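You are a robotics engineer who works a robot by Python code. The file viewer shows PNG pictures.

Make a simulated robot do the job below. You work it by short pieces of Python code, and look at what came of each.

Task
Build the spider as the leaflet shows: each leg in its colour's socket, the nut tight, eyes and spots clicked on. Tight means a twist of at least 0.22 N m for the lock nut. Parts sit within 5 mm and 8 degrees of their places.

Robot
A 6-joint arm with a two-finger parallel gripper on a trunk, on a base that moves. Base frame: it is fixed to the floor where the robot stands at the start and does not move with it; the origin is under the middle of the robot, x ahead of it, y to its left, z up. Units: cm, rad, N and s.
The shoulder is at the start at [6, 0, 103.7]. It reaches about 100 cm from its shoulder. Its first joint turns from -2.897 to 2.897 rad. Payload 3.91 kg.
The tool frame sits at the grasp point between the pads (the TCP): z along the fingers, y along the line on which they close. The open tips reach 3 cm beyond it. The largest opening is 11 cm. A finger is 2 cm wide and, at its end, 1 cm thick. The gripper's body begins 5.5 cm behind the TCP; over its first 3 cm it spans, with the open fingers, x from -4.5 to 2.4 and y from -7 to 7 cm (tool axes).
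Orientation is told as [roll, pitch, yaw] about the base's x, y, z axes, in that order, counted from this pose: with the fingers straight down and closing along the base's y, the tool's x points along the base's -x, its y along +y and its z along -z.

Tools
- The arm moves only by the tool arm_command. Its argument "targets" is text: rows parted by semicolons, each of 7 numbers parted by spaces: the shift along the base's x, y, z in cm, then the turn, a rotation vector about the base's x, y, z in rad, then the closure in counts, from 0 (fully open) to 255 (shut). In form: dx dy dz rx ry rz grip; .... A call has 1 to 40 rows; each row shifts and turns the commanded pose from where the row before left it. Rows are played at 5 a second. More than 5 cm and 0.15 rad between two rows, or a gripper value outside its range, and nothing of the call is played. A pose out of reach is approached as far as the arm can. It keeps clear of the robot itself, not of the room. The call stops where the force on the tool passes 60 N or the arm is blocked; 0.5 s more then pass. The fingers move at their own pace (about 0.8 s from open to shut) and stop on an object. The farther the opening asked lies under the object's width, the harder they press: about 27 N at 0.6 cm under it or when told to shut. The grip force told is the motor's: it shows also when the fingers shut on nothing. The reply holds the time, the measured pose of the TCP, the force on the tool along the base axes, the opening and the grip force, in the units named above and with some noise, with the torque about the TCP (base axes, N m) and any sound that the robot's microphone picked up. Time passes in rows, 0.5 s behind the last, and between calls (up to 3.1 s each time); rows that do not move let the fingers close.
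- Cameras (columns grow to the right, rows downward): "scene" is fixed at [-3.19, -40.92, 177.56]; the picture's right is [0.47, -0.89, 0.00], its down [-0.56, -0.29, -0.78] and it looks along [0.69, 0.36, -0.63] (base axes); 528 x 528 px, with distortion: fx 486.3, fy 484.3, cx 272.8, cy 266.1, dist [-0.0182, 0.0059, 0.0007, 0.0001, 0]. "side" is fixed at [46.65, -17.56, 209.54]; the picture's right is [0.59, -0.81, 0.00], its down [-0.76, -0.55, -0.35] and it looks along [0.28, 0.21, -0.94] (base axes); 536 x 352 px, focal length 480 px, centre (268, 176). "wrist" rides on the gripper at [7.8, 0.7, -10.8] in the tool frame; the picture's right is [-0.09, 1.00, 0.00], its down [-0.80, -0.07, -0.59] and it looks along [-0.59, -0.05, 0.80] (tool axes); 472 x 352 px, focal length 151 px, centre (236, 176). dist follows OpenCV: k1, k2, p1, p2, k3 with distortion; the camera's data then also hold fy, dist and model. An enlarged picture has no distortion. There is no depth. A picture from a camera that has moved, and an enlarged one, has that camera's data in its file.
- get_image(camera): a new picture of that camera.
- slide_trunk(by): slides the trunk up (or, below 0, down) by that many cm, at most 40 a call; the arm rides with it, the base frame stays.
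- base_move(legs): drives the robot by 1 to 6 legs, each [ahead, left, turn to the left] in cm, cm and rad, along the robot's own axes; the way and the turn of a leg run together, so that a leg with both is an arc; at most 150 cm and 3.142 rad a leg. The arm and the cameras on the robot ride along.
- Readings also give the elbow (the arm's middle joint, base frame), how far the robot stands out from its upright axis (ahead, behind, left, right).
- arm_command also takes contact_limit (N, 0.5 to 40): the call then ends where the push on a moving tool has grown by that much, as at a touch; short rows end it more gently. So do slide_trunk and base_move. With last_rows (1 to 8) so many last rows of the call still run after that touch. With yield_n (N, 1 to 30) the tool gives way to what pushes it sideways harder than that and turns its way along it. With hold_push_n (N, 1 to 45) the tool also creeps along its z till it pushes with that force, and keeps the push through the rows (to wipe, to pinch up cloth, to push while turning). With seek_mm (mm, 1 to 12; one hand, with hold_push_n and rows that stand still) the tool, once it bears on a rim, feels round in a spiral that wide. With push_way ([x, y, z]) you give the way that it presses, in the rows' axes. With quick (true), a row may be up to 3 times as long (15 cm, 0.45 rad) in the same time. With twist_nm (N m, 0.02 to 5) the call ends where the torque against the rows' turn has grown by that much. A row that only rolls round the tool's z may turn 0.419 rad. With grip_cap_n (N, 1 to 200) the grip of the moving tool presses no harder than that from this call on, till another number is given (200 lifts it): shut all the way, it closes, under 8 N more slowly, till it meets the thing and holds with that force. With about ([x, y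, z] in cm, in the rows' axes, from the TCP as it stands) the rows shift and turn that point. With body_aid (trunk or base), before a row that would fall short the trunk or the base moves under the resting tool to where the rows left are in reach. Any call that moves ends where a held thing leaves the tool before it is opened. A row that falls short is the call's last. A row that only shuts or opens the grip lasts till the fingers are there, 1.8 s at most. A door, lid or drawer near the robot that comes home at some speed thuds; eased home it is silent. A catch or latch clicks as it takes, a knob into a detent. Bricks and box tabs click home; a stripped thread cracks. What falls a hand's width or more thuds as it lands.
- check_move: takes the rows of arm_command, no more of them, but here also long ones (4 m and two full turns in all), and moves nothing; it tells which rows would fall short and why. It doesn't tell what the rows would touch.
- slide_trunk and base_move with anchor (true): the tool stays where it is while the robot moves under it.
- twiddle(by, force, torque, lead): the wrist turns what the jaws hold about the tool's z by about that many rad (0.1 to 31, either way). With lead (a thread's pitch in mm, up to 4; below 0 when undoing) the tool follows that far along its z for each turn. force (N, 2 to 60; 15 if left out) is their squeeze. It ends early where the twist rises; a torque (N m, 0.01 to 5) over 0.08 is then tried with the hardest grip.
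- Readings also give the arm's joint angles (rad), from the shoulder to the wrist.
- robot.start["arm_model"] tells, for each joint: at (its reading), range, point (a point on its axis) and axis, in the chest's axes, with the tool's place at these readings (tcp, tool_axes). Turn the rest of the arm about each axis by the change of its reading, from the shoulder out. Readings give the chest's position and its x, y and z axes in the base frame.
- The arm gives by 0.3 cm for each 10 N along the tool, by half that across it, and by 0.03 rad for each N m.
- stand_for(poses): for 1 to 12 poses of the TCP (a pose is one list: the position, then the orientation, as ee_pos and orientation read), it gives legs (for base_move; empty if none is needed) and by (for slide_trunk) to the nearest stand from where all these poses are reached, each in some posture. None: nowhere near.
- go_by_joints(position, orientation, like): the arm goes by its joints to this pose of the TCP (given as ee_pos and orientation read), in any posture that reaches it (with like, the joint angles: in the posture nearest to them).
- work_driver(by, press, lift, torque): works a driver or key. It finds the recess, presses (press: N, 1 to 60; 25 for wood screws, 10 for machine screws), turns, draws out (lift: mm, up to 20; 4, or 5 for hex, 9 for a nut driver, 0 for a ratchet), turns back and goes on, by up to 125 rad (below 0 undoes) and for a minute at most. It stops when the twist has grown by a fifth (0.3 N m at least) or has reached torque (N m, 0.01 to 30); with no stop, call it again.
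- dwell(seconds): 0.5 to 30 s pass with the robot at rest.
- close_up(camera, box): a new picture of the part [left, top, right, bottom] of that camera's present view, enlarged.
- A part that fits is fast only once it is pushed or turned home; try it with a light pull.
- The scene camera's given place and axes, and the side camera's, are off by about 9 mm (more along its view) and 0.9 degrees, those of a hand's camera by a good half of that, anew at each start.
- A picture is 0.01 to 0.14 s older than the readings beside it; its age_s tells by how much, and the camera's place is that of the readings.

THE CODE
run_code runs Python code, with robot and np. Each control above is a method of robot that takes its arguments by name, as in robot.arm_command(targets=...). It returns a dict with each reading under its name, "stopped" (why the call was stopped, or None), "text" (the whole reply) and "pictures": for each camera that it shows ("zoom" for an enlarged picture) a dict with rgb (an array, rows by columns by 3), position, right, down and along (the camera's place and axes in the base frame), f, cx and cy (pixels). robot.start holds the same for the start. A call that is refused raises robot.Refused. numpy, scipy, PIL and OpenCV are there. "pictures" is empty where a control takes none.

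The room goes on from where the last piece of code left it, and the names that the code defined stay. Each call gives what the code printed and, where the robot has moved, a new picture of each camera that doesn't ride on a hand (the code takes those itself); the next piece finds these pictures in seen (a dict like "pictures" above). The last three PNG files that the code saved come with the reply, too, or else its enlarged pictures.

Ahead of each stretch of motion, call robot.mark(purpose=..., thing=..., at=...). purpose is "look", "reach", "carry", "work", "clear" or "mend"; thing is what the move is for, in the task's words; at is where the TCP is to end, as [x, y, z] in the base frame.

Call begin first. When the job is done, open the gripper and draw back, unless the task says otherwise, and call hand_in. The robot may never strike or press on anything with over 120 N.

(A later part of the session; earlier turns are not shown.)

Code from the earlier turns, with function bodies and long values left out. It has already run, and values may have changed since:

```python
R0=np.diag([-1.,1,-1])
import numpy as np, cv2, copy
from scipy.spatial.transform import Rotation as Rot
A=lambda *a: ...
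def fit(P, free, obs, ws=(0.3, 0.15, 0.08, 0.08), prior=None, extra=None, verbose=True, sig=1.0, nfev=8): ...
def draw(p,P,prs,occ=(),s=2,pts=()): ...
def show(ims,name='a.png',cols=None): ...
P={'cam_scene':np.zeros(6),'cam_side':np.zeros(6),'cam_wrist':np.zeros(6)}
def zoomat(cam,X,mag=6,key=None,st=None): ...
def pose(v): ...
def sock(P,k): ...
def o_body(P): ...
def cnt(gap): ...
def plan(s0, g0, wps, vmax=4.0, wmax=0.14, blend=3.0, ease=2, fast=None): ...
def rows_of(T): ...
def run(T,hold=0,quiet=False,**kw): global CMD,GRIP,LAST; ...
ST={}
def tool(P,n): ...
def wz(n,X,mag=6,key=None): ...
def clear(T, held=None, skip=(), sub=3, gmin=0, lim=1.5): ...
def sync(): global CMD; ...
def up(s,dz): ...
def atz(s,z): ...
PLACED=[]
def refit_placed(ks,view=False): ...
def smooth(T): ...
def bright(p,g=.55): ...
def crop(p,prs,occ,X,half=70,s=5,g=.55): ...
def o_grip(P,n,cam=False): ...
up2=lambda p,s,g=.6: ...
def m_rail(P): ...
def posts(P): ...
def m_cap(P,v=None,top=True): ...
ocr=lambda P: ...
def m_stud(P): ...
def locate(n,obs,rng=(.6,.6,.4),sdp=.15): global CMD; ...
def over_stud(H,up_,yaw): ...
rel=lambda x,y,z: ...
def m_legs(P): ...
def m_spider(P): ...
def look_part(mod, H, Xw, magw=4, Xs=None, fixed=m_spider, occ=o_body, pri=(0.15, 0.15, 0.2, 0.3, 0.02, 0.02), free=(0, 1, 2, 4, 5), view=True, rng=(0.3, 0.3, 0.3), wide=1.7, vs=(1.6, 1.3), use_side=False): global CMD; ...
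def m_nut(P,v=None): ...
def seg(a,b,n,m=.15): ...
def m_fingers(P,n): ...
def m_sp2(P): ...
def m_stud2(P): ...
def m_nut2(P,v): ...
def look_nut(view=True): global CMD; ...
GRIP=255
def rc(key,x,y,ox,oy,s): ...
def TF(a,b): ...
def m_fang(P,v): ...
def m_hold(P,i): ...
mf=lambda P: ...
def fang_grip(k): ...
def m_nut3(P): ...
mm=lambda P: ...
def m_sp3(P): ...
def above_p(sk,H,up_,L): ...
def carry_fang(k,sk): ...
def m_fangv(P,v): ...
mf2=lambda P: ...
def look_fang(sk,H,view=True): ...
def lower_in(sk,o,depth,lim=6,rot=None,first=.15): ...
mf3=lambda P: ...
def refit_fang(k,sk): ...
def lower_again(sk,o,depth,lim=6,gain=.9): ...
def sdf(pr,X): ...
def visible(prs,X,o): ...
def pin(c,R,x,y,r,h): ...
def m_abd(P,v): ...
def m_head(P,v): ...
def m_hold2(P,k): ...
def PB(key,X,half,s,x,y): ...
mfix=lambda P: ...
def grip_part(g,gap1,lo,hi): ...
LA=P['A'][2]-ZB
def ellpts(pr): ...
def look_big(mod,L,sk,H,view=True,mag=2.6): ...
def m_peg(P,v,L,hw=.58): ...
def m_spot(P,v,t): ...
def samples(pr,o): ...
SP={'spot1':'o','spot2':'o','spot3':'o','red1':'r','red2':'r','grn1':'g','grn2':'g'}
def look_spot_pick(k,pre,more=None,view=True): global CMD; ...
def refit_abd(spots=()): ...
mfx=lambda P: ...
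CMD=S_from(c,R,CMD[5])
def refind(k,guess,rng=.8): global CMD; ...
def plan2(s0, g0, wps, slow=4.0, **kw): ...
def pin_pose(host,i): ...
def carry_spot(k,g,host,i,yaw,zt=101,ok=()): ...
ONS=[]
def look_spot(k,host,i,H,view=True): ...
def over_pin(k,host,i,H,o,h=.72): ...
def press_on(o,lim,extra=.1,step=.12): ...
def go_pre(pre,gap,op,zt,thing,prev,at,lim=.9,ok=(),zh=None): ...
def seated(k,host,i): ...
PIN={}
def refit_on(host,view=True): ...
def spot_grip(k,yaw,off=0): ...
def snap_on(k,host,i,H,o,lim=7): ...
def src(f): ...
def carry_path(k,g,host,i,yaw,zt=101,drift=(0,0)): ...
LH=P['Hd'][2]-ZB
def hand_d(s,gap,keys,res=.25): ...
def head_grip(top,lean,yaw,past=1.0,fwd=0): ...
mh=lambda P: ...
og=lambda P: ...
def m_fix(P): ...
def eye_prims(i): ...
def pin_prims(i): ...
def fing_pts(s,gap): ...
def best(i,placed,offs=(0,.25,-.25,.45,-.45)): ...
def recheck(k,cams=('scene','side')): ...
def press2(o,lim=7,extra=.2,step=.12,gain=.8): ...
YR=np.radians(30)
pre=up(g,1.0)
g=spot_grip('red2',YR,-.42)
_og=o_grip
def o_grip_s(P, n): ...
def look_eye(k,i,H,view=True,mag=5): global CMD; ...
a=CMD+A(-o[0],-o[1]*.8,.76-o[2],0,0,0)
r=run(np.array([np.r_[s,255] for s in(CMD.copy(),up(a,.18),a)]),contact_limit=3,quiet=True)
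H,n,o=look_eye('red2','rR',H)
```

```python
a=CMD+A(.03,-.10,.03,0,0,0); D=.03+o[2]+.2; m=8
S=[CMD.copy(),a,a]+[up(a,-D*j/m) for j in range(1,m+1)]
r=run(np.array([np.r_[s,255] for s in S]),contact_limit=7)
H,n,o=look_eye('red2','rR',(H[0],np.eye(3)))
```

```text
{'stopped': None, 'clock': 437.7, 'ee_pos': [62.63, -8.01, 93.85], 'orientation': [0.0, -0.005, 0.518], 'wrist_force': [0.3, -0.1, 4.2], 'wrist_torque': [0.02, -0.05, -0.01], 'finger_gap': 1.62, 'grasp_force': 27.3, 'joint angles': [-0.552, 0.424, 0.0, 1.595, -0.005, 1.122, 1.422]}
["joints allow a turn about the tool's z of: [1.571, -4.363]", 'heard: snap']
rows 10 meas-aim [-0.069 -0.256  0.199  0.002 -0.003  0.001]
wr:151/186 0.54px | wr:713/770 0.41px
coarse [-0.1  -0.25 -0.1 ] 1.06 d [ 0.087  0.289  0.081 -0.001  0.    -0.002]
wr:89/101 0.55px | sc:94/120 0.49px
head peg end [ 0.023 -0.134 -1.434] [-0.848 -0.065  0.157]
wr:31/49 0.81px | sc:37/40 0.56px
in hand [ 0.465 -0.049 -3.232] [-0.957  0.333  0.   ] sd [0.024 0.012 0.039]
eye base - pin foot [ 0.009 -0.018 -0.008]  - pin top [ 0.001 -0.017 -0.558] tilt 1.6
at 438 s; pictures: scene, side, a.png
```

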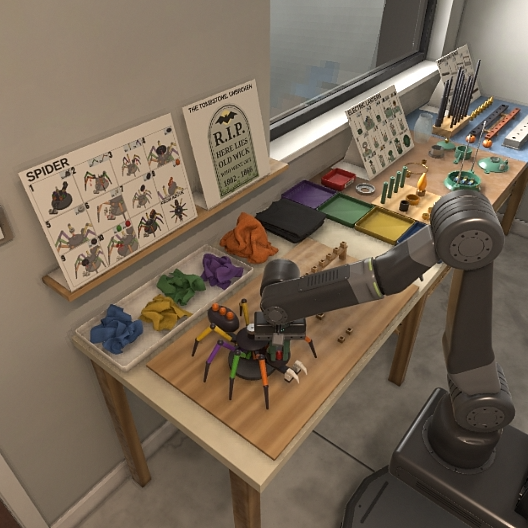

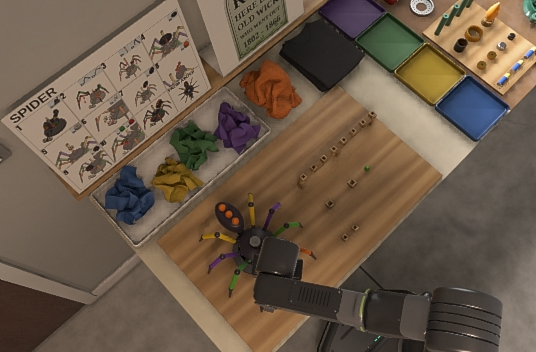

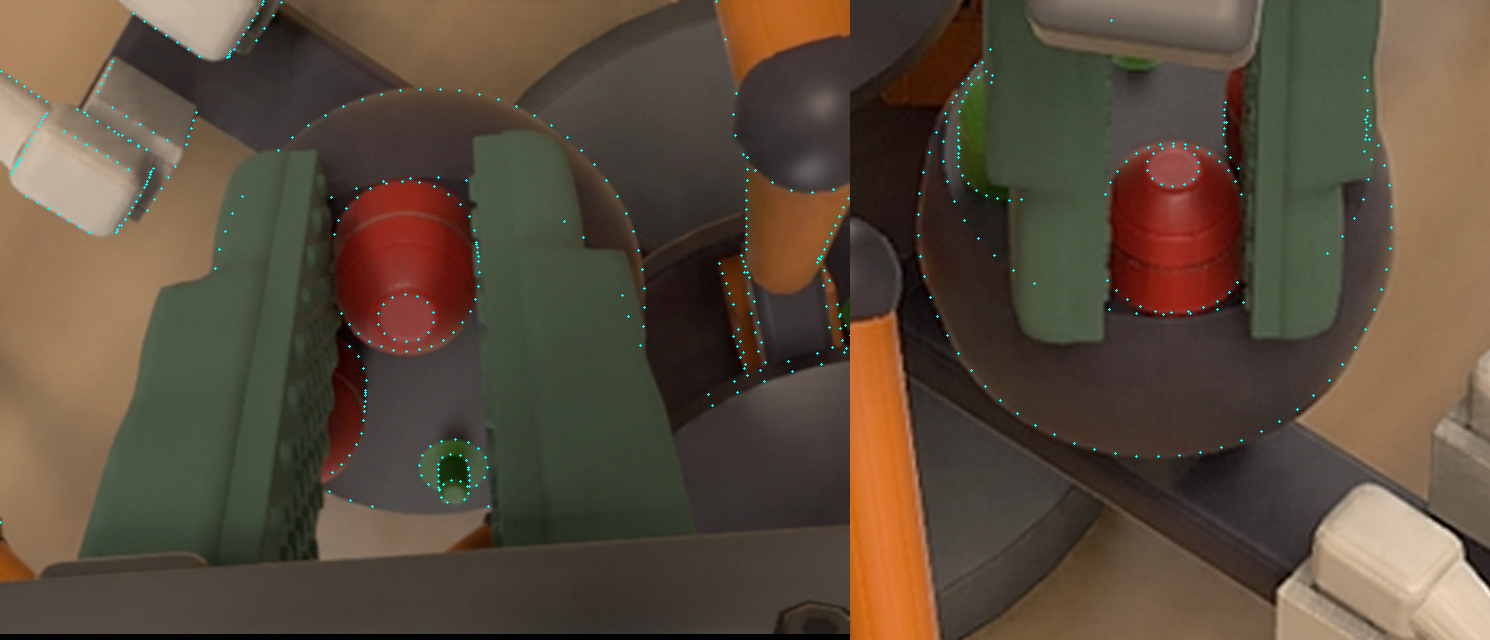

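```python
seated('red2','Hd','rR')
YG=np.radians(40); g=spot_grip('grn1',YG,.42); pre=up(g,1.0)
go_pre(pre,4.0,2.35,99.8,'green eye','red eye',g,ok=('Hd','grn2','red1','red2'))
n=look_spot_pick('grn1',pre)
refit_on('Hd')
```

```text
rows 22 near: {('hand', 'o2'): (1.07, np.float64(1.0)), ('hand', 'Hd'): (0.41, np.float64(0.3)), ('hand', 'grn2'): (0.46, np.float64(0.3)), ('hand', 'red1'): (0.64, np.float64(1.3)), ('hand', 'red2'): (0.28, np.float64(1.0)), ('hand', 'grn1'): (1.32, np.float64(21.0)), ('hand', 'board'): (1.21, np.float64(22.0))}
open 2.33
None [104.23, -10.3, 85.08] [0.2, -0.3, 0.6]
wr:53/59 0.52px | wr:57/62 0.43px
coarse [ 0.05  0.05 -0.1 ] 1.2 d [-0.003 -0.035 -0.003  0.002  0.001 -0.001]
wr:52/59 0.64px | wr:58/62 0.35px | sc:26/26 0.42px
off [-0.134 -0.271 -0.165  0.007 -0.003  0.   ]
sc:123/133 0.29px | si:141/161 0.34px
Hd peg end [-0.02  -0.043 -1.46 ] [-0.275  0.093 -0.121] [64.592 -6.629 90.601]
  grn2 on pin [ 0.018 -0.006  0.047]
  red1 on pin [-0.008  0.006  0.02 ]
  red2 on pin [0.002 0.013 0.021]
at 444 s; pictures: scene, side, b.png, a.png
```

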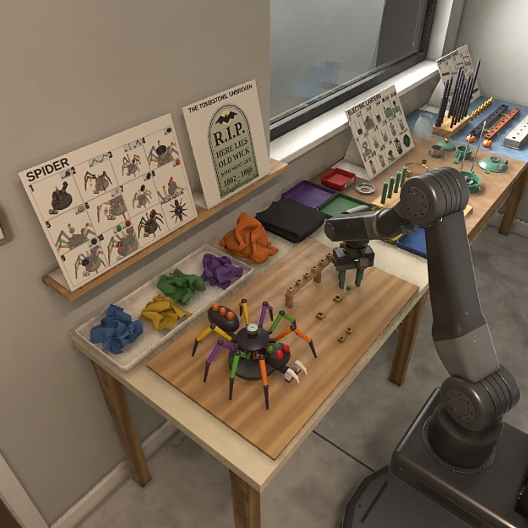

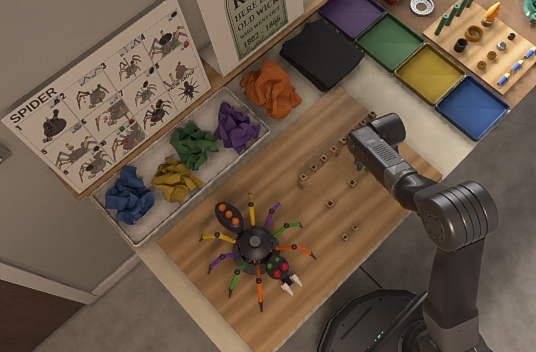

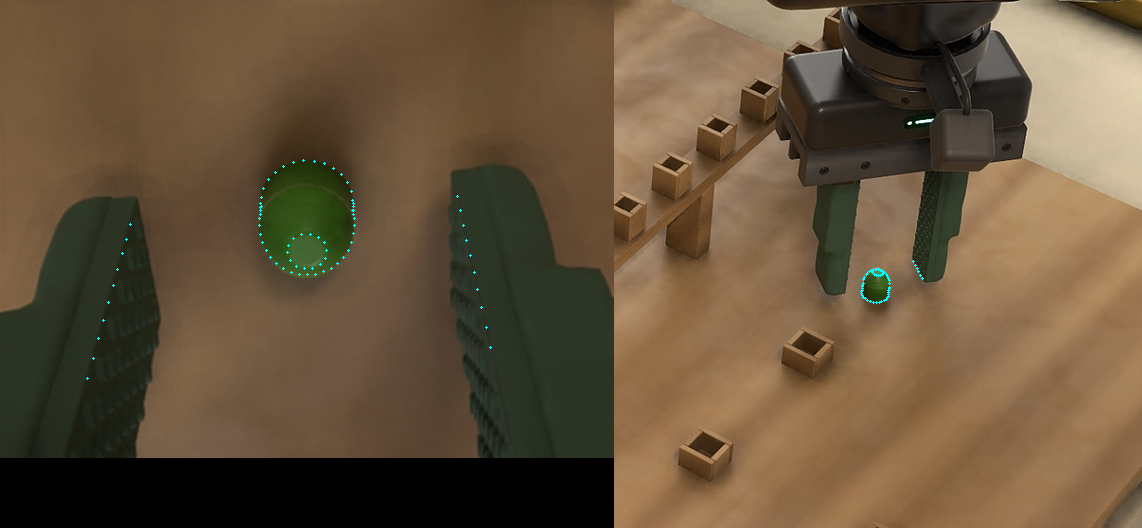

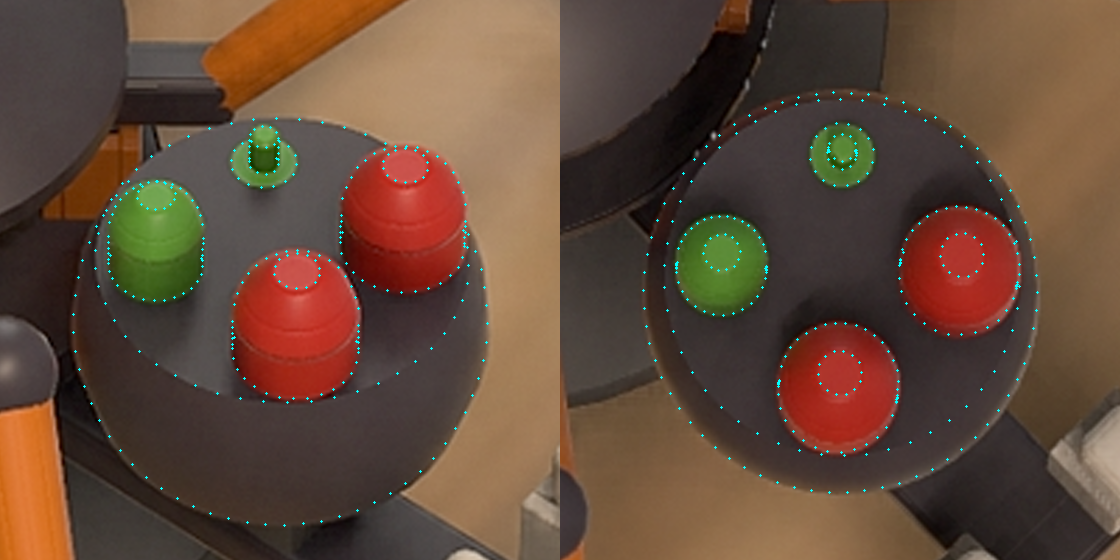

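```python
g=spot_grip('grn1',YG,.42)
_,a,T,b=carry_path('grn1',g,'Hd','gL',YG,zt=99.8)
assert all(v[0]>.5 for kk,v in b.items() if kk[1]!='board'),b
H=carry_spot('grn1',g,'Hd','gL',YG,zt=99.8,ok=('red1','grn2'))
H,n,o=look_eye('grn1','gL',H)
```

```text
rows 22 near: {('hand', 'board'): (0.33, np.float64(0.3)), ('held', 'board'): (0.06, np.float64(0.3)), ('hand', 'red1'): (0.64, np.float64(22.0)), ('hand', 'o1'): (1.14, np.float64(21.7)), ('hand', 'grn2'): (0.6, np.float64(22.0)), ('held', 'grn2'): (1.17, np.float64(22.0)), ('held', 'red1'): (0.95, np.float64(19.3)), ('held', 'Hd'): (0.63, np.float64(22.0)), ('hand', 'Hd'): (0.9, np.float64(22.0)), ('hand', 'cap'): (1.45, np.float64(22.0))}
rows 1 near: {('hand', 'board'): (0.17, np.float64(1.0)), ('hand', 'grn1'): (0.59, np.float64(1.0))}
None [-1.0, -0.1, -1.0] [104.3, -10.01, 84.11]
gap 1.22 26.8 [-0.3, 0.0, 0.3]
rows 22 near: {('hand', 'board'): (0.33, np.float64(0.3)), ('held', 'board'): (0.06, np.float64(0.3)), ('hand', 'red1'): (0.64, np.float64(22.0)), ('hand', 'o1'): (1.14, np.float64(21.7)), ('hand', 'grn2'): (0.6, np.float64(22.0)), ('held', 'grn2'): (1.17, np.float64(22.0)), ('held', 'red1'): (0.95, np.float64(19.3)), ('held', 'Hd'): (0.63, np.float64(22.0)), ('hand', 'Hd'): (0.9, np.float64(22.0)), ('hand', 'cap'): (1.45, np.float64(22.0))}
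wr:85/110 0.74px | wr:826/900 0.38px
coarse [-0.  -0.2  0. ] 1.1 d [-0.022  0.213  0.053  0.     0.    -0.001]
wr:198/254 0.86px | sc:280/299 0.42px
head peg end [ 0.061 -0.075 -1.438] [-0.56  -0.645 -0.053]
wr:38/52 0.63px | sc:45/46 0.37px
in hand [-0.509 -0.01  -3.243] [-0.14  -0.2   -0.001] sd [0.015 0.011 0.029]
eye base - pin foot [0.026 0.233 1.104]  - pin top [0.02  0.228 0.554] tilt 0.93
at 451 s; pictures: scene, side, a.png
```

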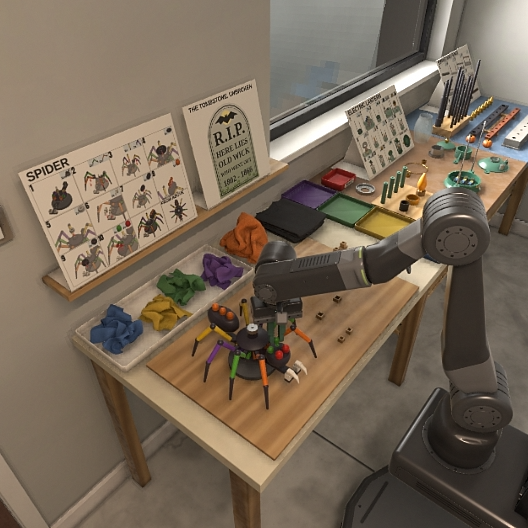

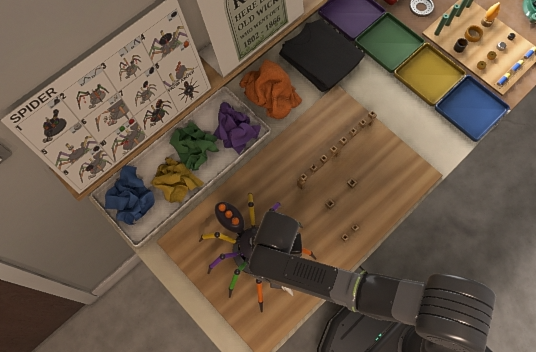

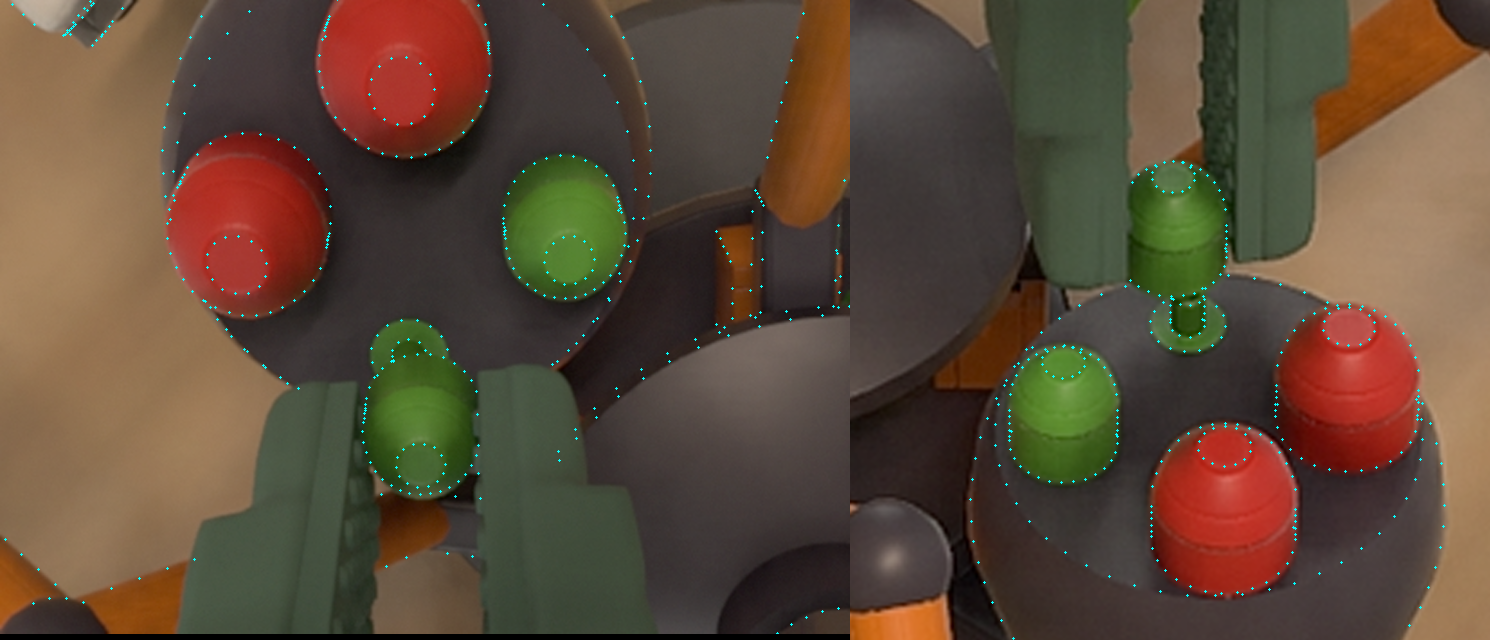

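```python
robot.mark(purpose='work',thing='green eye',at=list(CMD[:3]-o))
a=CMD+A(-o[0],-o[1]*.95,.78-o[2],0,0,0)
r=run(np.array([np.r_[s,255] for s in(CMD.copy(),up(a,.15),a)]),contact_limit=3,quiet=True); print(r['stopped'],r['wrist_force'])
H,n,o=look_eye('grn1','gL',(H[0],np.eye(3)))
if np.abs(o[:2]).max()<.1 and not r['stopped']:
    r=press2(o,gain=.9)
    H,n,o=look_eye('grn1','gL',(H[0],np.eye(3)))
```

```text
None [0.3, 0.1, 0.2]
wr:88/103 0.61px | wr:797/870 0.36px
coarse [-0.15 -0.1   0.  ] 1.11 d [ 0.151  0.122  0.067 -0.001  0.001 -0.001]
wr:186/239 0.82px | sc:272/285 0.44px
head peg end [ 0.069 -0.084 -1.434] [-0.596 -0.734  0.074]
wr:49/59 0.81px | sc:47/47 0.49px
in hand [-0.539 -0.015 -3.195] [-0.291 -0.034 -0.   ] sd [0.015 0.011 0.03 ]
eye base - pin foot [ 0.051 -0.063  0.956]  - pin top [ 0.044 -0.069  0.406] tilt 0.96
{'stopped': "stopped in row 12: the force on the tool changed by as much as was asked; the commanded pose now lies on the row's line, as far along as the tool got", 'clock': 455.4, 'ee_pos': [66.32, -5.33, 93.89], 'orientation': [-0.005, 0.003, 0.698], 'wrist_force': [-0.2, 0.5, 2.9], 'wrist_torque': [0.02, 0.03, -0.02], 'finger_gap': 1.22, 'grasp_force': 26.8, 'joint angles': [-0.449, 0.466, 0.0, 1.531, 0.002, 1.15, 1.136]}
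["joints allow a turn about the tool's z of: [1.745, -4.014]", 'heard: snap', "stopped in row 12: the force on the tool changed by as much as was asked; the commanded pose now lies on the row's line, as far along as the tool got"]
rows 12 meas-aim [-0.127 -0.112  0.3    0.001 -0.002  0.   ]
wr:78/93 0.73px | wr:716/788 0.35px
coarse [-0.05 -0.25  0.  ] 1.13 d [0.065 0.205 0.03  0.001 0.    0.   ]
wr:165/232 0.95px | sc:245/256 0.45px
head peg end [ 0.058 -0.093 -1.417] [-1.124 -1.118  0.153]
wr:50/56 0.43px | sc:45/47 0.49px
in hand [-0.562 -0.013 -3.162] [-0.253  0.1    0.   ] sd [0.015 0.01  0.03 ]
eye base - pin foot [-0.035 -0.04   0.135]  - pin top [-0.048 -0.048 -0.415] tilt 1.32
at 455 s; pictures: scene, side, a.png
```

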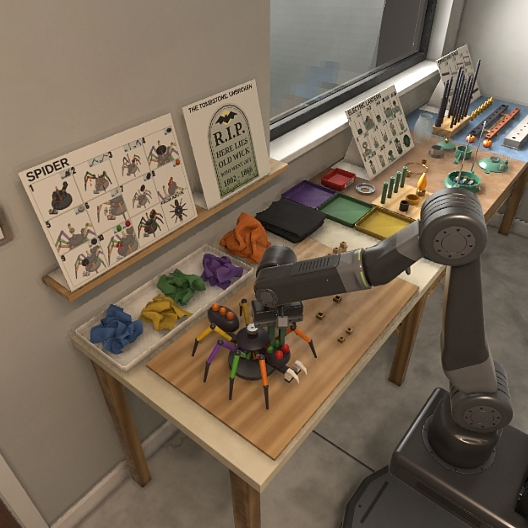

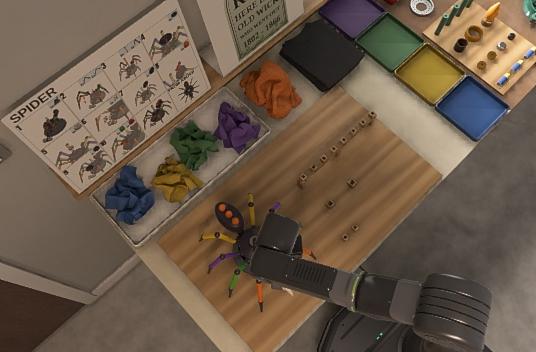

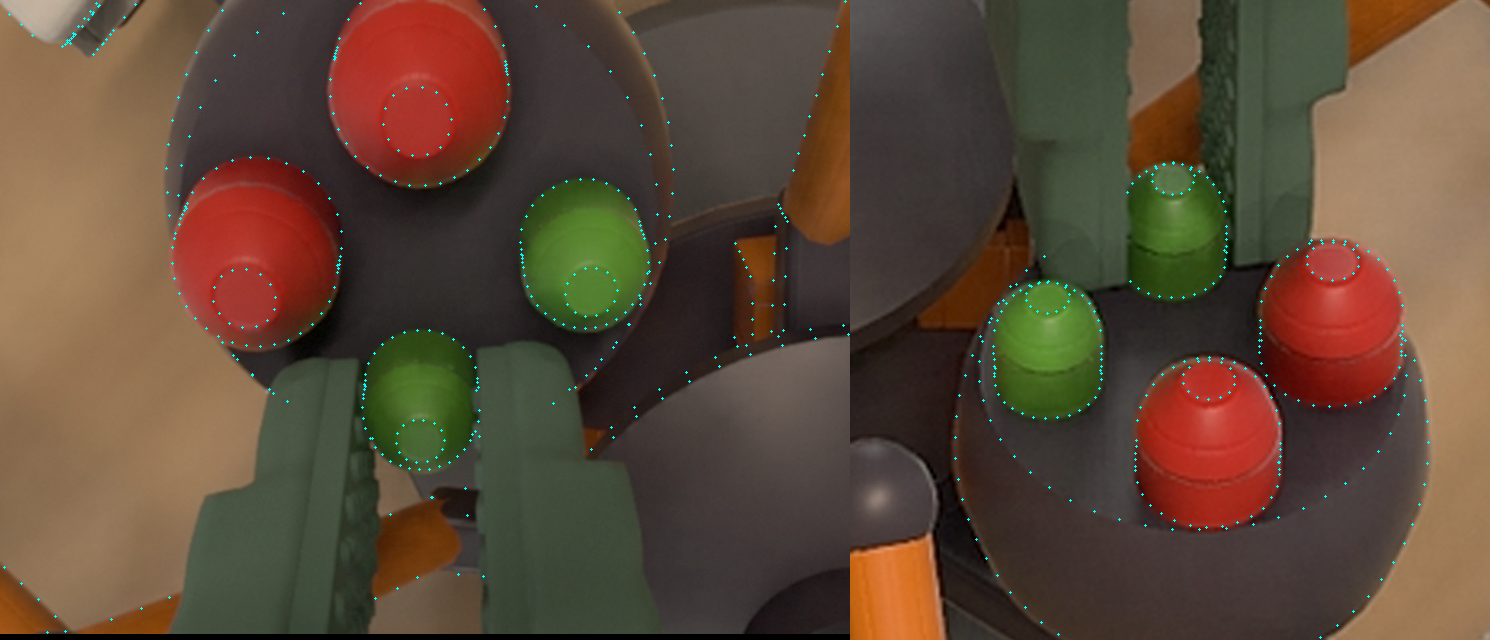

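```python
seated('grn1','Hd','gL')
end=np.r_[86,-19,108,0,0,CMD[5]]
T0=np.array([np.r_[CMD,GRIP],np.r_[CMD,cnt(1.95)]])
T=plan(CMD,cnt(1.95),[(atz(CMD,101),cnt(2.0),3),(end,0)]); b=clear(smooth(T)); print(T[:4].round(2))
assert all(v[0]>.2 for v in b.values())
assert 'every row' in robot.check_move(targets='; '.join(rows_of(T)))['text']
robot.mark(purpose='clear',thing='green eye',at=list(end[:3]))
r=run(T0,quiet=True); print('open',r['finger_gap'])
r=run(T,quiet=True); print(r['stopped'],r['ee_pos'],r['finger_gap'],r['wrist_force'])
n=sync()
refit_on('A',view=False); refit_on('Hd')
ps=[zoomat(cam,A(66,0,87),3) for cam in('scene','side')]
show([cv2.resize(p['rgb'],None,fx=1.6,fy=1.6,interpolation=cv2.INTER_CUBIC) for p in ps],'b.png')
```

```text
rows 12 near: {('hand', 'o1'): (0.7, np.float64(0.3)), ('hand', 'cap'): (0.98, np.float64(0.7)), ('hand', 'Hd'): (0.56, np.float64(0.3)), ('hand', 'grn2'): (0.47, np.float64(0.3)), ('hand', 'red1'): (0.61, np.float64(0.3)), ('hand', 'grn1'): (0.32, np.float64(0.3))}
[[ 66.47  -5.2   93.89  -0.     0.01   0.7  209.8 ]
 [ 66.47  -5.2   95.19  -0.     0.01   0.7  209.58]
 [ 66.47  -5.2   97.79  -0.     0.01   0.7  209.16]
 [ 67.71  -6.07 101.2   -0.     0.01   0.7  195.49]]
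open 1.92
None [85.99, -19.07, 107.87] 11.0 [0.0, 0.8, 0.0]
sc:39/45 0.67px | si:65/70 0.52px
A peg end [-0.085 -0.223 -1.534] [-2.586  1.018  0.293] [67.973 10.722 92.267]
  spot2 on pin [-0.021 -0.123  0.022]
  spot3 on pin [-0.021 -0.133  0.087]
  spot1 on pin [-0.029 -0.128  0.118]
sc:83/90 0.47px | si:97/120 0.42px
Hd peg end [ 0.049 -0.05  -1.479] [-0.591 -0.551  0.262] [64.608 -6.646 90.582]
  grn2 on pin [ 0.022 -0.013  0.078]
  red1 on pin [ 0.016 -0.008  0.024]
  red2 on pin [ 0.01  -0.011  0.029]
  grn1 on pin [ 0.032 -0.014  0.104]
at 459 s; pictures: scene, side, a.png, b.png
```

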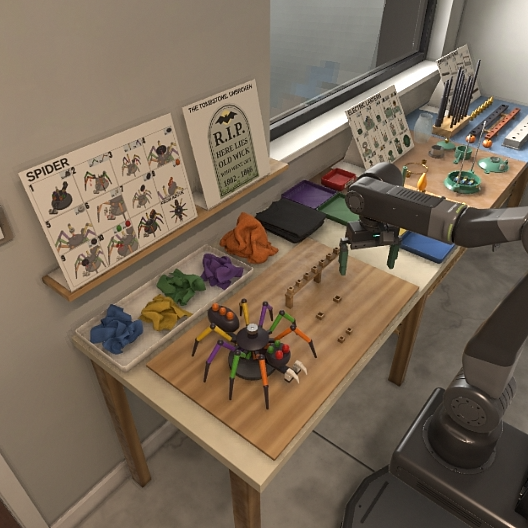

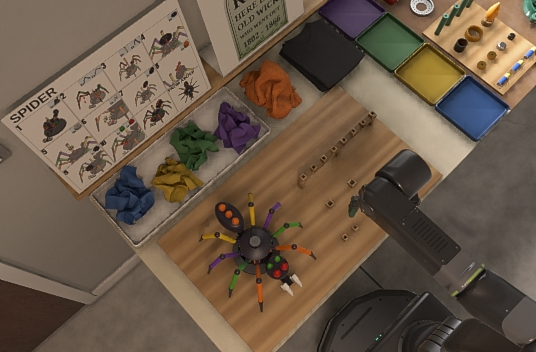

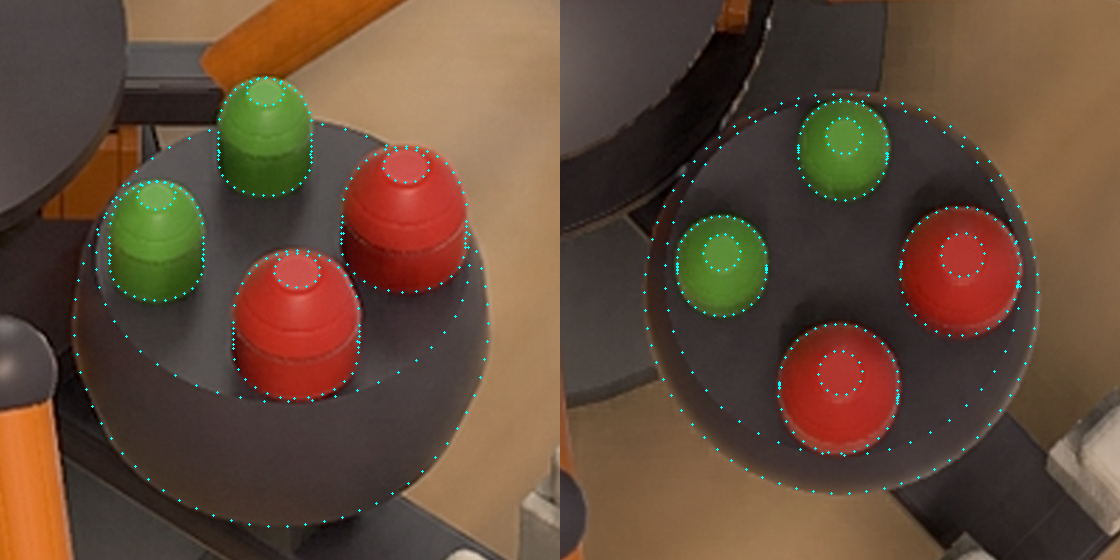

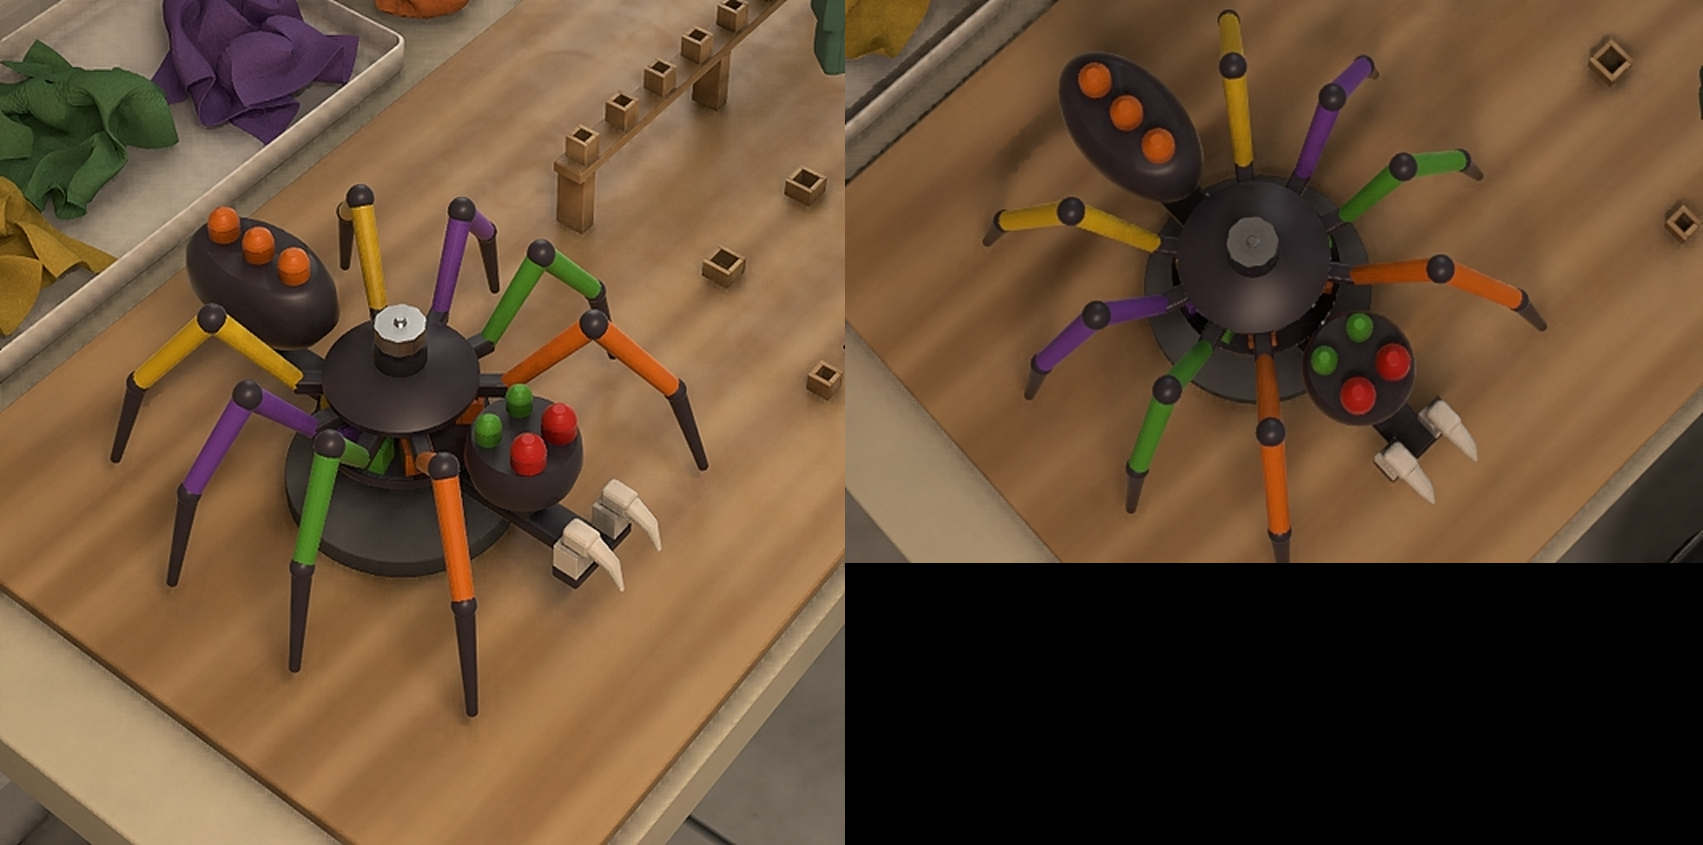

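```python
for host,mod,L,sk in(('A',m_abd,LA,'abd'),('Hd',m_head,LH,'head')):
    ks=[k for k in ONS if PIN[k][0]==host]; c,R=sock(P,sk); P[host]=np.r_[c+A(0,0,L-1.47),P[host][3],0,0]
    ps=[zoomat(cam,P[host][:3]-A(0,0,1),6) for cam in('scene','side')]
    whole=lambda P:mod(P,P[host])+[q for k in ks for q in m_spot(P,np.r_[pin_pose(*PIN[k])[0],P[host][3:]],SP[k])]
    fit(P,[host],[(p,whole,lambda P:m_legs(P)+m_cap(P,top=False)) for p in ps],ws=(.15,.08,.06),prior={host:(P[host].copy(),[.2,.2,.1,.03,.03,.03])})
    x,Rh=pose(P[host]); print(host,'peg end',R.T@(x-Rh[:,2]*L-c),np.degrees(Rot.from_matrix(R.T@Rh).as_euler('xyz')))
    for k in ks: P[k]=np.r_[pin_pose(*PIN[k])[0],P[host][3:]]
    for k in ks:
        c,R=pin_pose(*PIN[k]); fit(P,[(k,[0,1,2])],[(p,lambda P:m_spot(P,P[k],SP[k]),lambda P:m_legs(P)+[q for j in ks if j!=k for q in m_spot(P,P[j],SP[j])]) for p in ps],ws=(.12,.06),prior={k:(P[k].copy(),.15)},verbose=False)
        print(' ',k,'on pin',R.T@(P[k][:3]-c))
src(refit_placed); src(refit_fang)
ps=[zoomat(cam,A(66,0,87),3) for cam in('scene','side')]
show([draw(p,P,m_fix(P),o_body(P),1.6) for p in ps],'a.png')
lf=robot.close_up(camera='scene',box=[15,105,205,295])['pictures']['zoom']; show([cv2.resize(lf['rgb'],None,fx=2,fy=2,interpolation=cv2.INTER_CUBIC)],'b.png')
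now=robot.get_image(camera='side')['pictures']['side']['rgb']; now2=robot.get_image(camera='scene')['pictures']['scene']['rgb']
show([robot.start['pictures']['side']['rgb'],now,robot.start['pictures']['scene']['rgb'],now2],'c.png')
```

```text
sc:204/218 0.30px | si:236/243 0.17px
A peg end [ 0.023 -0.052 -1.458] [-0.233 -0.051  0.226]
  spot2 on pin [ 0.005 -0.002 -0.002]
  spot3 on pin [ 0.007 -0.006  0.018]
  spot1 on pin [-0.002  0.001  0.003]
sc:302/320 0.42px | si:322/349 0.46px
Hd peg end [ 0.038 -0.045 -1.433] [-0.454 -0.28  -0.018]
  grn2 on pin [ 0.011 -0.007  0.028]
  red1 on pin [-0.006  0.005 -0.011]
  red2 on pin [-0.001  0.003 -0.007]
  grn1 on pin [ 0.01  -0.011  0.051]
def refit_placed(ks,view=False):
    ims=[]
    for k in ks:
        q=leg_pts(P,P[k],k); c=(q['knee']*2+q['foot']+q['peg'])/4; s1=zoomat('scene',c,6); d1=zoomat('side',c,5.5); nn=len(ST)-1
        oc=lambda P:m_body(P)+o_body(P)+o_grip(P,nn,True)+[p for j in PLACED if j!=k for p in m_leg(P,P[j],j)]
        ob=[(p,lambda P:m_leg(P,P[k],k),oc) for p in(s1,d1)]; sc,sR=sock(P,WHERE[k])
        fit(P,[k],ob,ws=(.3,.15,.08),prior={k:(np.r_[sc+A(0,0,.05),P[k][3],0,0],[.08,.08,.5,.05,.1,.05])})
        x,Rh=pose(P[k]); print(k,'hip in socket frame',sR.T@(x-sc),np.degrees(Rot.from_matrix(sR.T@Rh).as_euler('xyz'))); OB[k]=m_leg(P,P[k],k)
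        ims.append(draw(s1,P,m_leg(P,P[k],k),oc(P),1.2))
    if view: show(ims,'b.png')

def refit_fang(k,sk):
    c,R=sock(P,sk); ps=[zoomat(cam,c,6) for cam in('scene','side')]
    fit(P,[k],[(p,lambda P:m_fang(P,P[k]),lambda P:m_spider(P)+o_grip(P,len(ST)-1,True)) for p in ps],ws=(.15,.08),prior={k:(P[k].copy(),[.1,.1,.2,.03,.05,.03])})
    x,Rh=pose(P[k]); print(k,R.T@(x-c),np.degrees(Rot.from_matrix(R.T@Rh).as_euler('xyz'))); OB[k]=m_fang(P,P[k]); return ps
at 459 s; pictures: a.png, b.png
```

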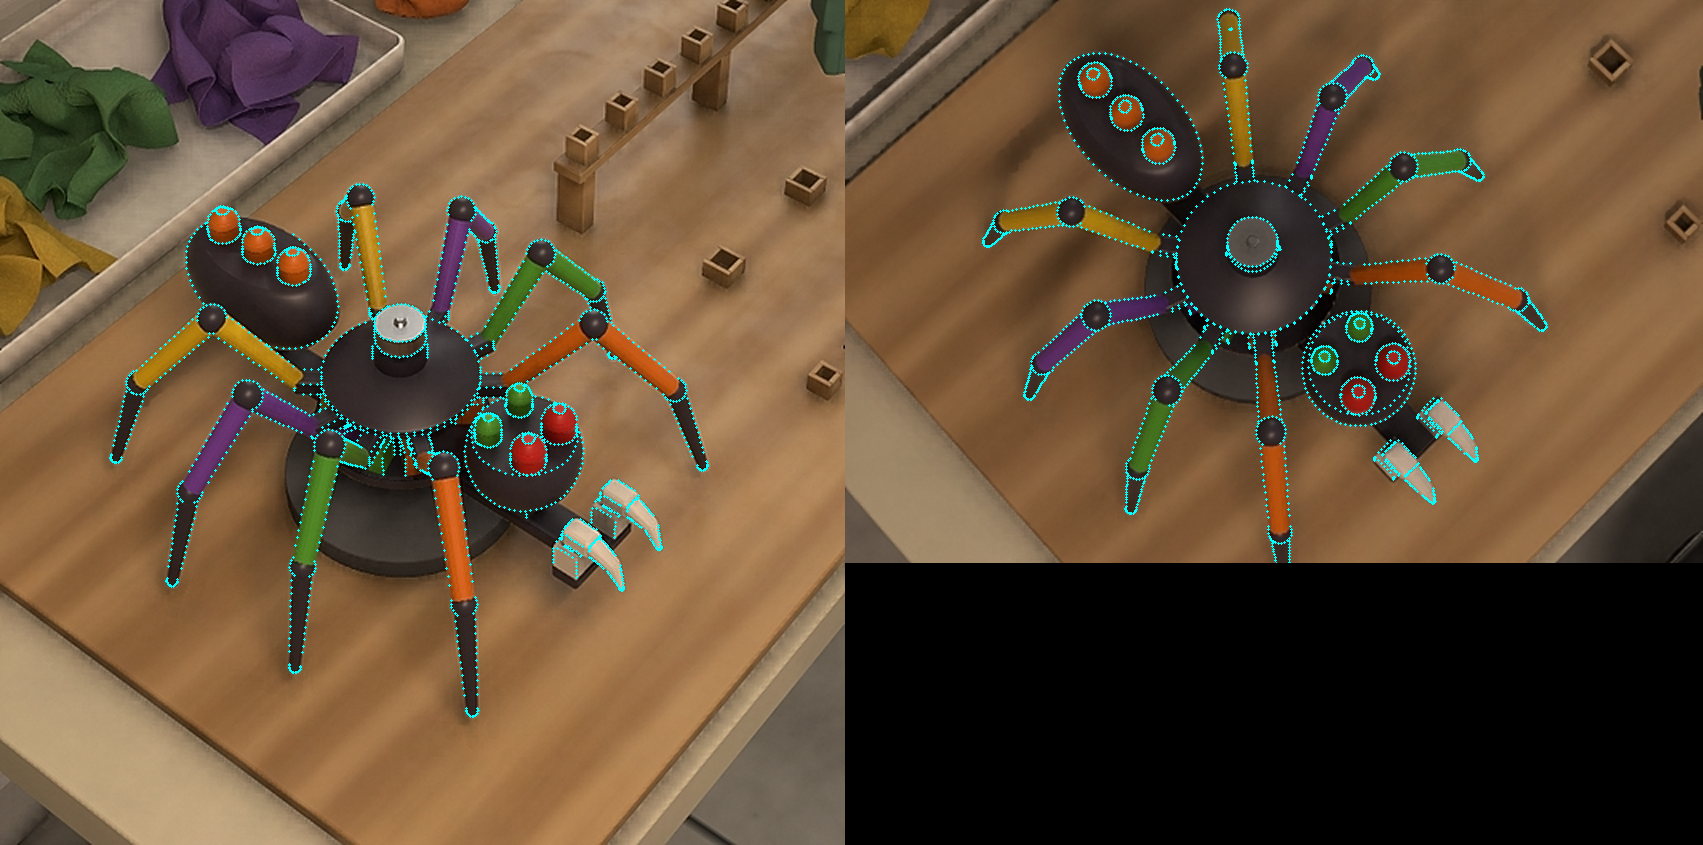

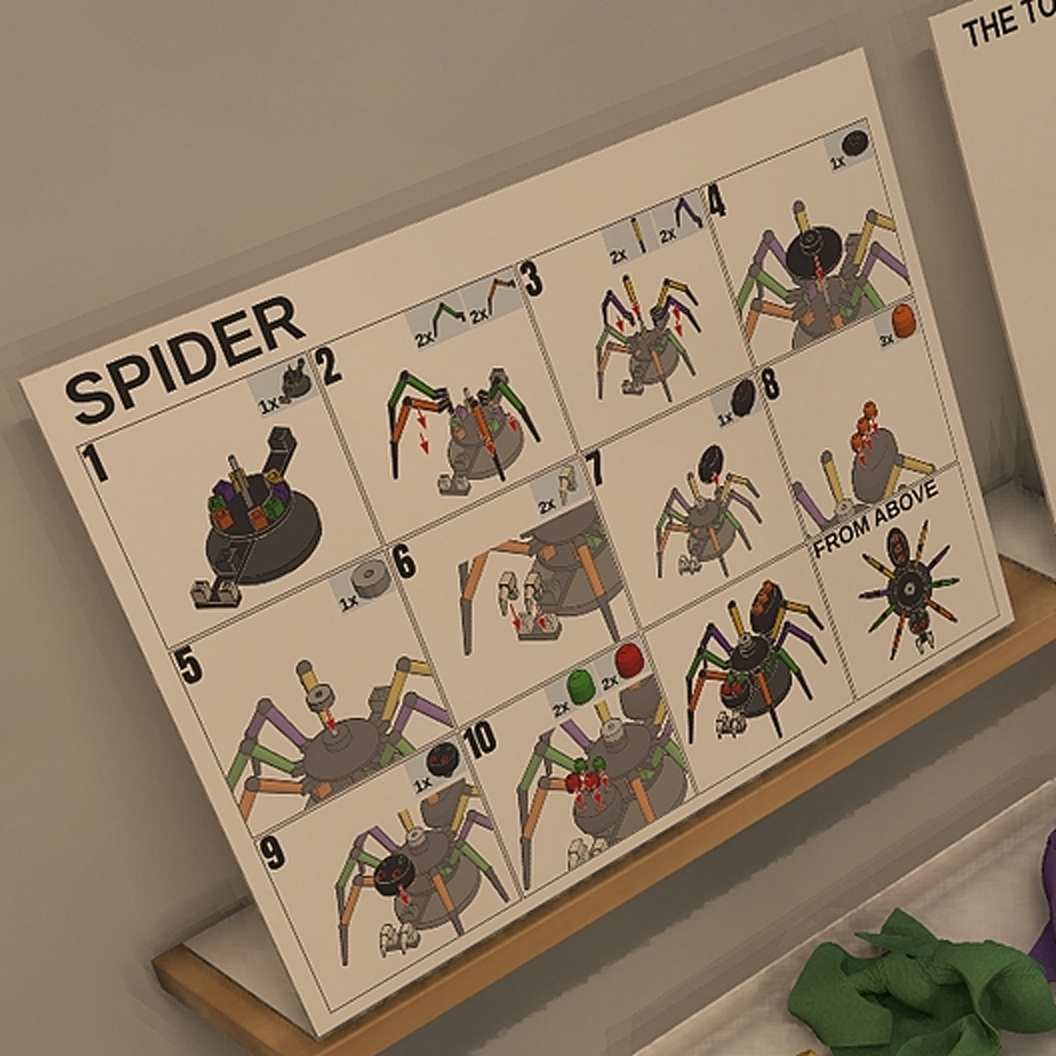

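```python
refit_placed(list(PLACED))
for k in('F1','F2'):
    sk=min(('fL','fR'),key=lambda s:np.linalg.norm(sock(P,s)[0]-P[k][:3])); refit_fang(k,sk)
from PIL import Image
s0=robot.start['pictures']
im=np.vstack([np.hstack([s0['side']['rgb'][:,:528],now[:,:528]]),np.hstack([s0['scene']['rgb'],now2])])
Image.fromarray(np.asarray(im,np.uint8)).resize((1584,1320),Image.BICUBIC).save('a.png')
```

```text
sc:126/143 0.40px | si:143/155 0.20px
g1 hip in socket frame [-0.089  0.023  0.081] [-0.021 -2.441  0.589]
sc:127/162 0.28px | si:138/161 0.23px
o1 hip in socket frame [-0.007  0.028  0.064] [ 0.326 -1.619 -0.137]
sc:134/144 0.46px | si:150/167 0.27px
o2 hip in socket frame [-0.042  0.04   0.138] [-0.253 -1.181 -0.003]
sc:109/150 0.46px | si:131/168 0.20px
g2 hip in socket frame [-0.038  0.042  0.028] [-0.034 -2.342 -0.103]
sc:131/160 0.30px | si:121/159 0.26px
p2 hip in socket frame [-0.038  0.01   0.06 ] [-0.163 -2.281  0.22 ]
sc:107/141 0.22px | si:111/154 0.45px
y2 hip in socket frame [-0.033  0.054  0.1  ] [-0.082 -1.686 -0.19 ]
sc:135/150 0.23px | si:138/160 0.25px
p1 hip in socket frame [-0.047 -0.028  0.076] [-0.047 -1.865  0.743]
sc:132/168 0.39px | si:129/168 0.35px
y1 hip in socket frame [-0.043 -0.035  0.107] [ 0.14  -1.541  0.404]
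sc:90/100 0.28px | si:86/100 0.19px
F1 [0.051 0.04  0.191] [-0.762  1.471 -0.374]
sc:93/100 0.38px | si:96/102 0.29px
F2 [0.067 0.012 0.209] [-0.442  1.587 -0.654]
at 459 s; pictures: a.png
```

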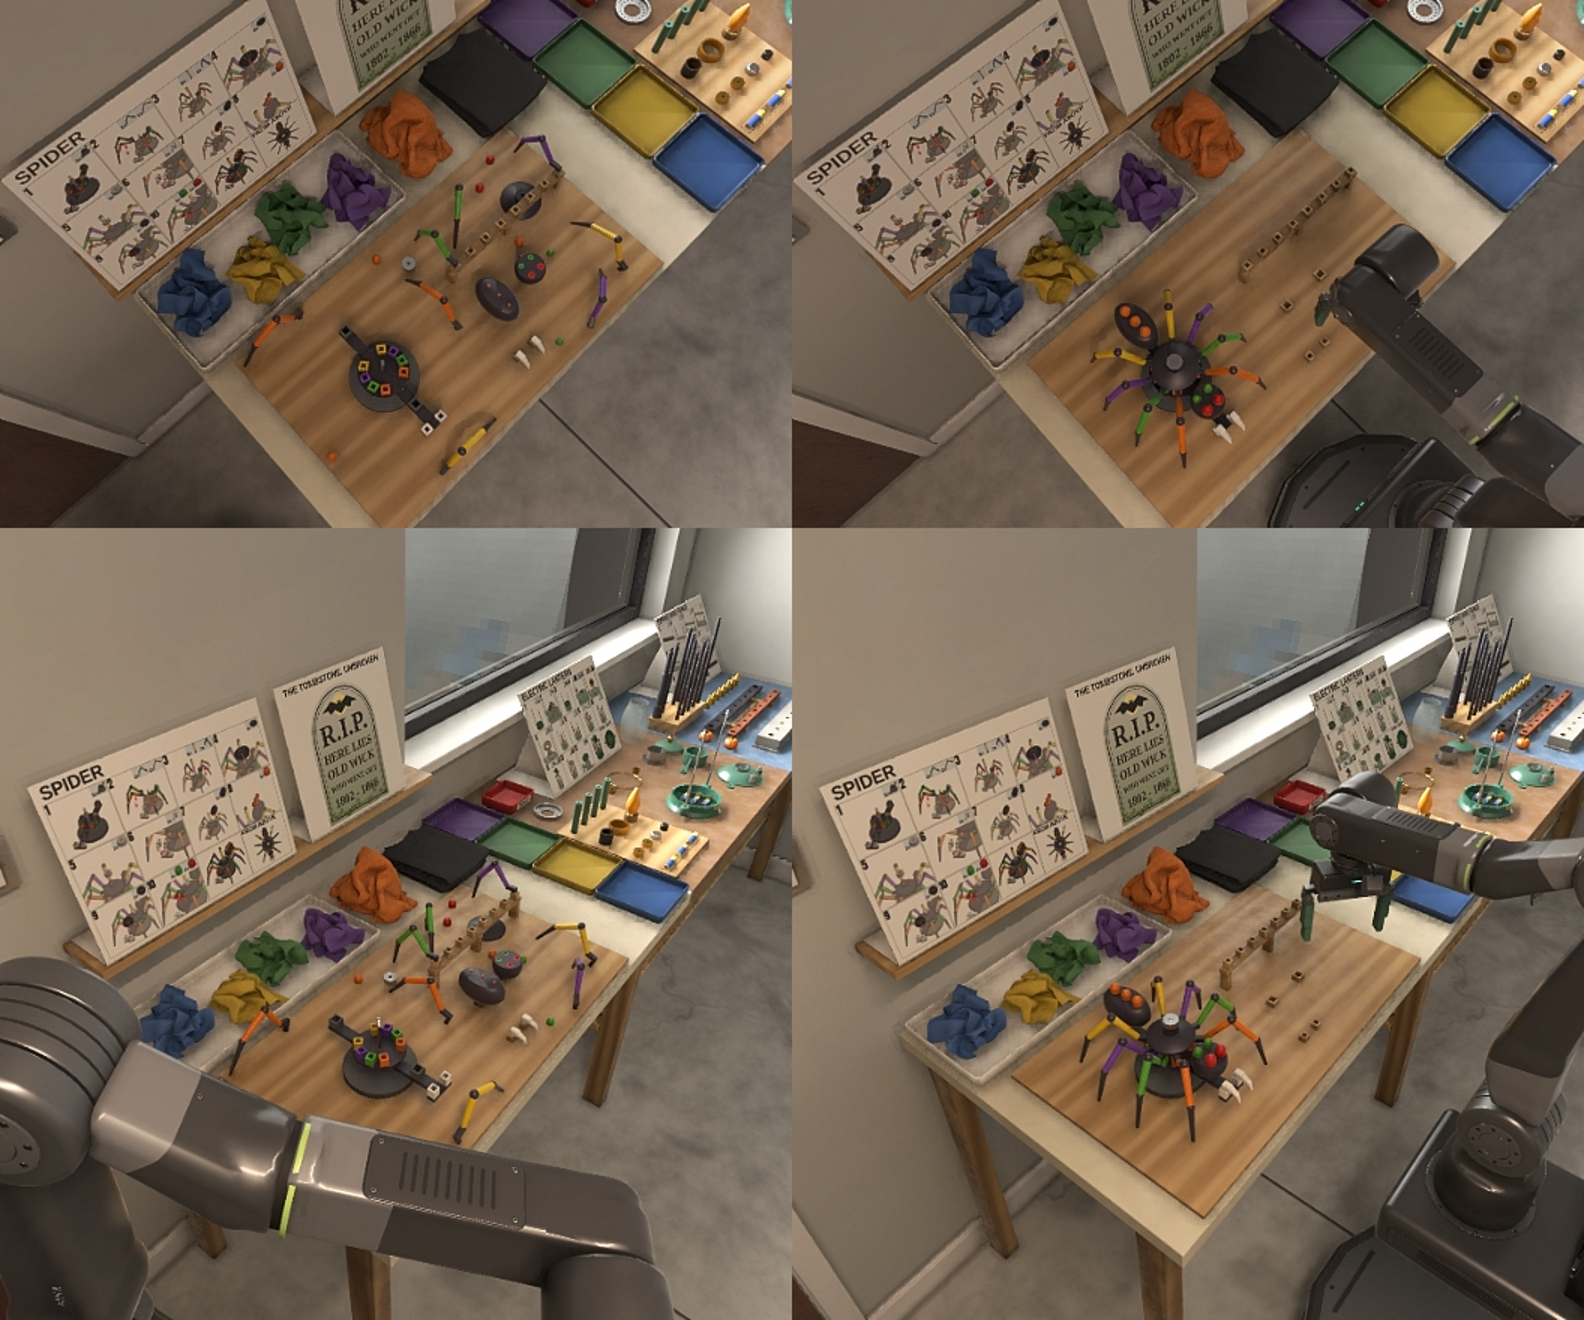

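Request:
hand_in()

```text
Handed in.
```

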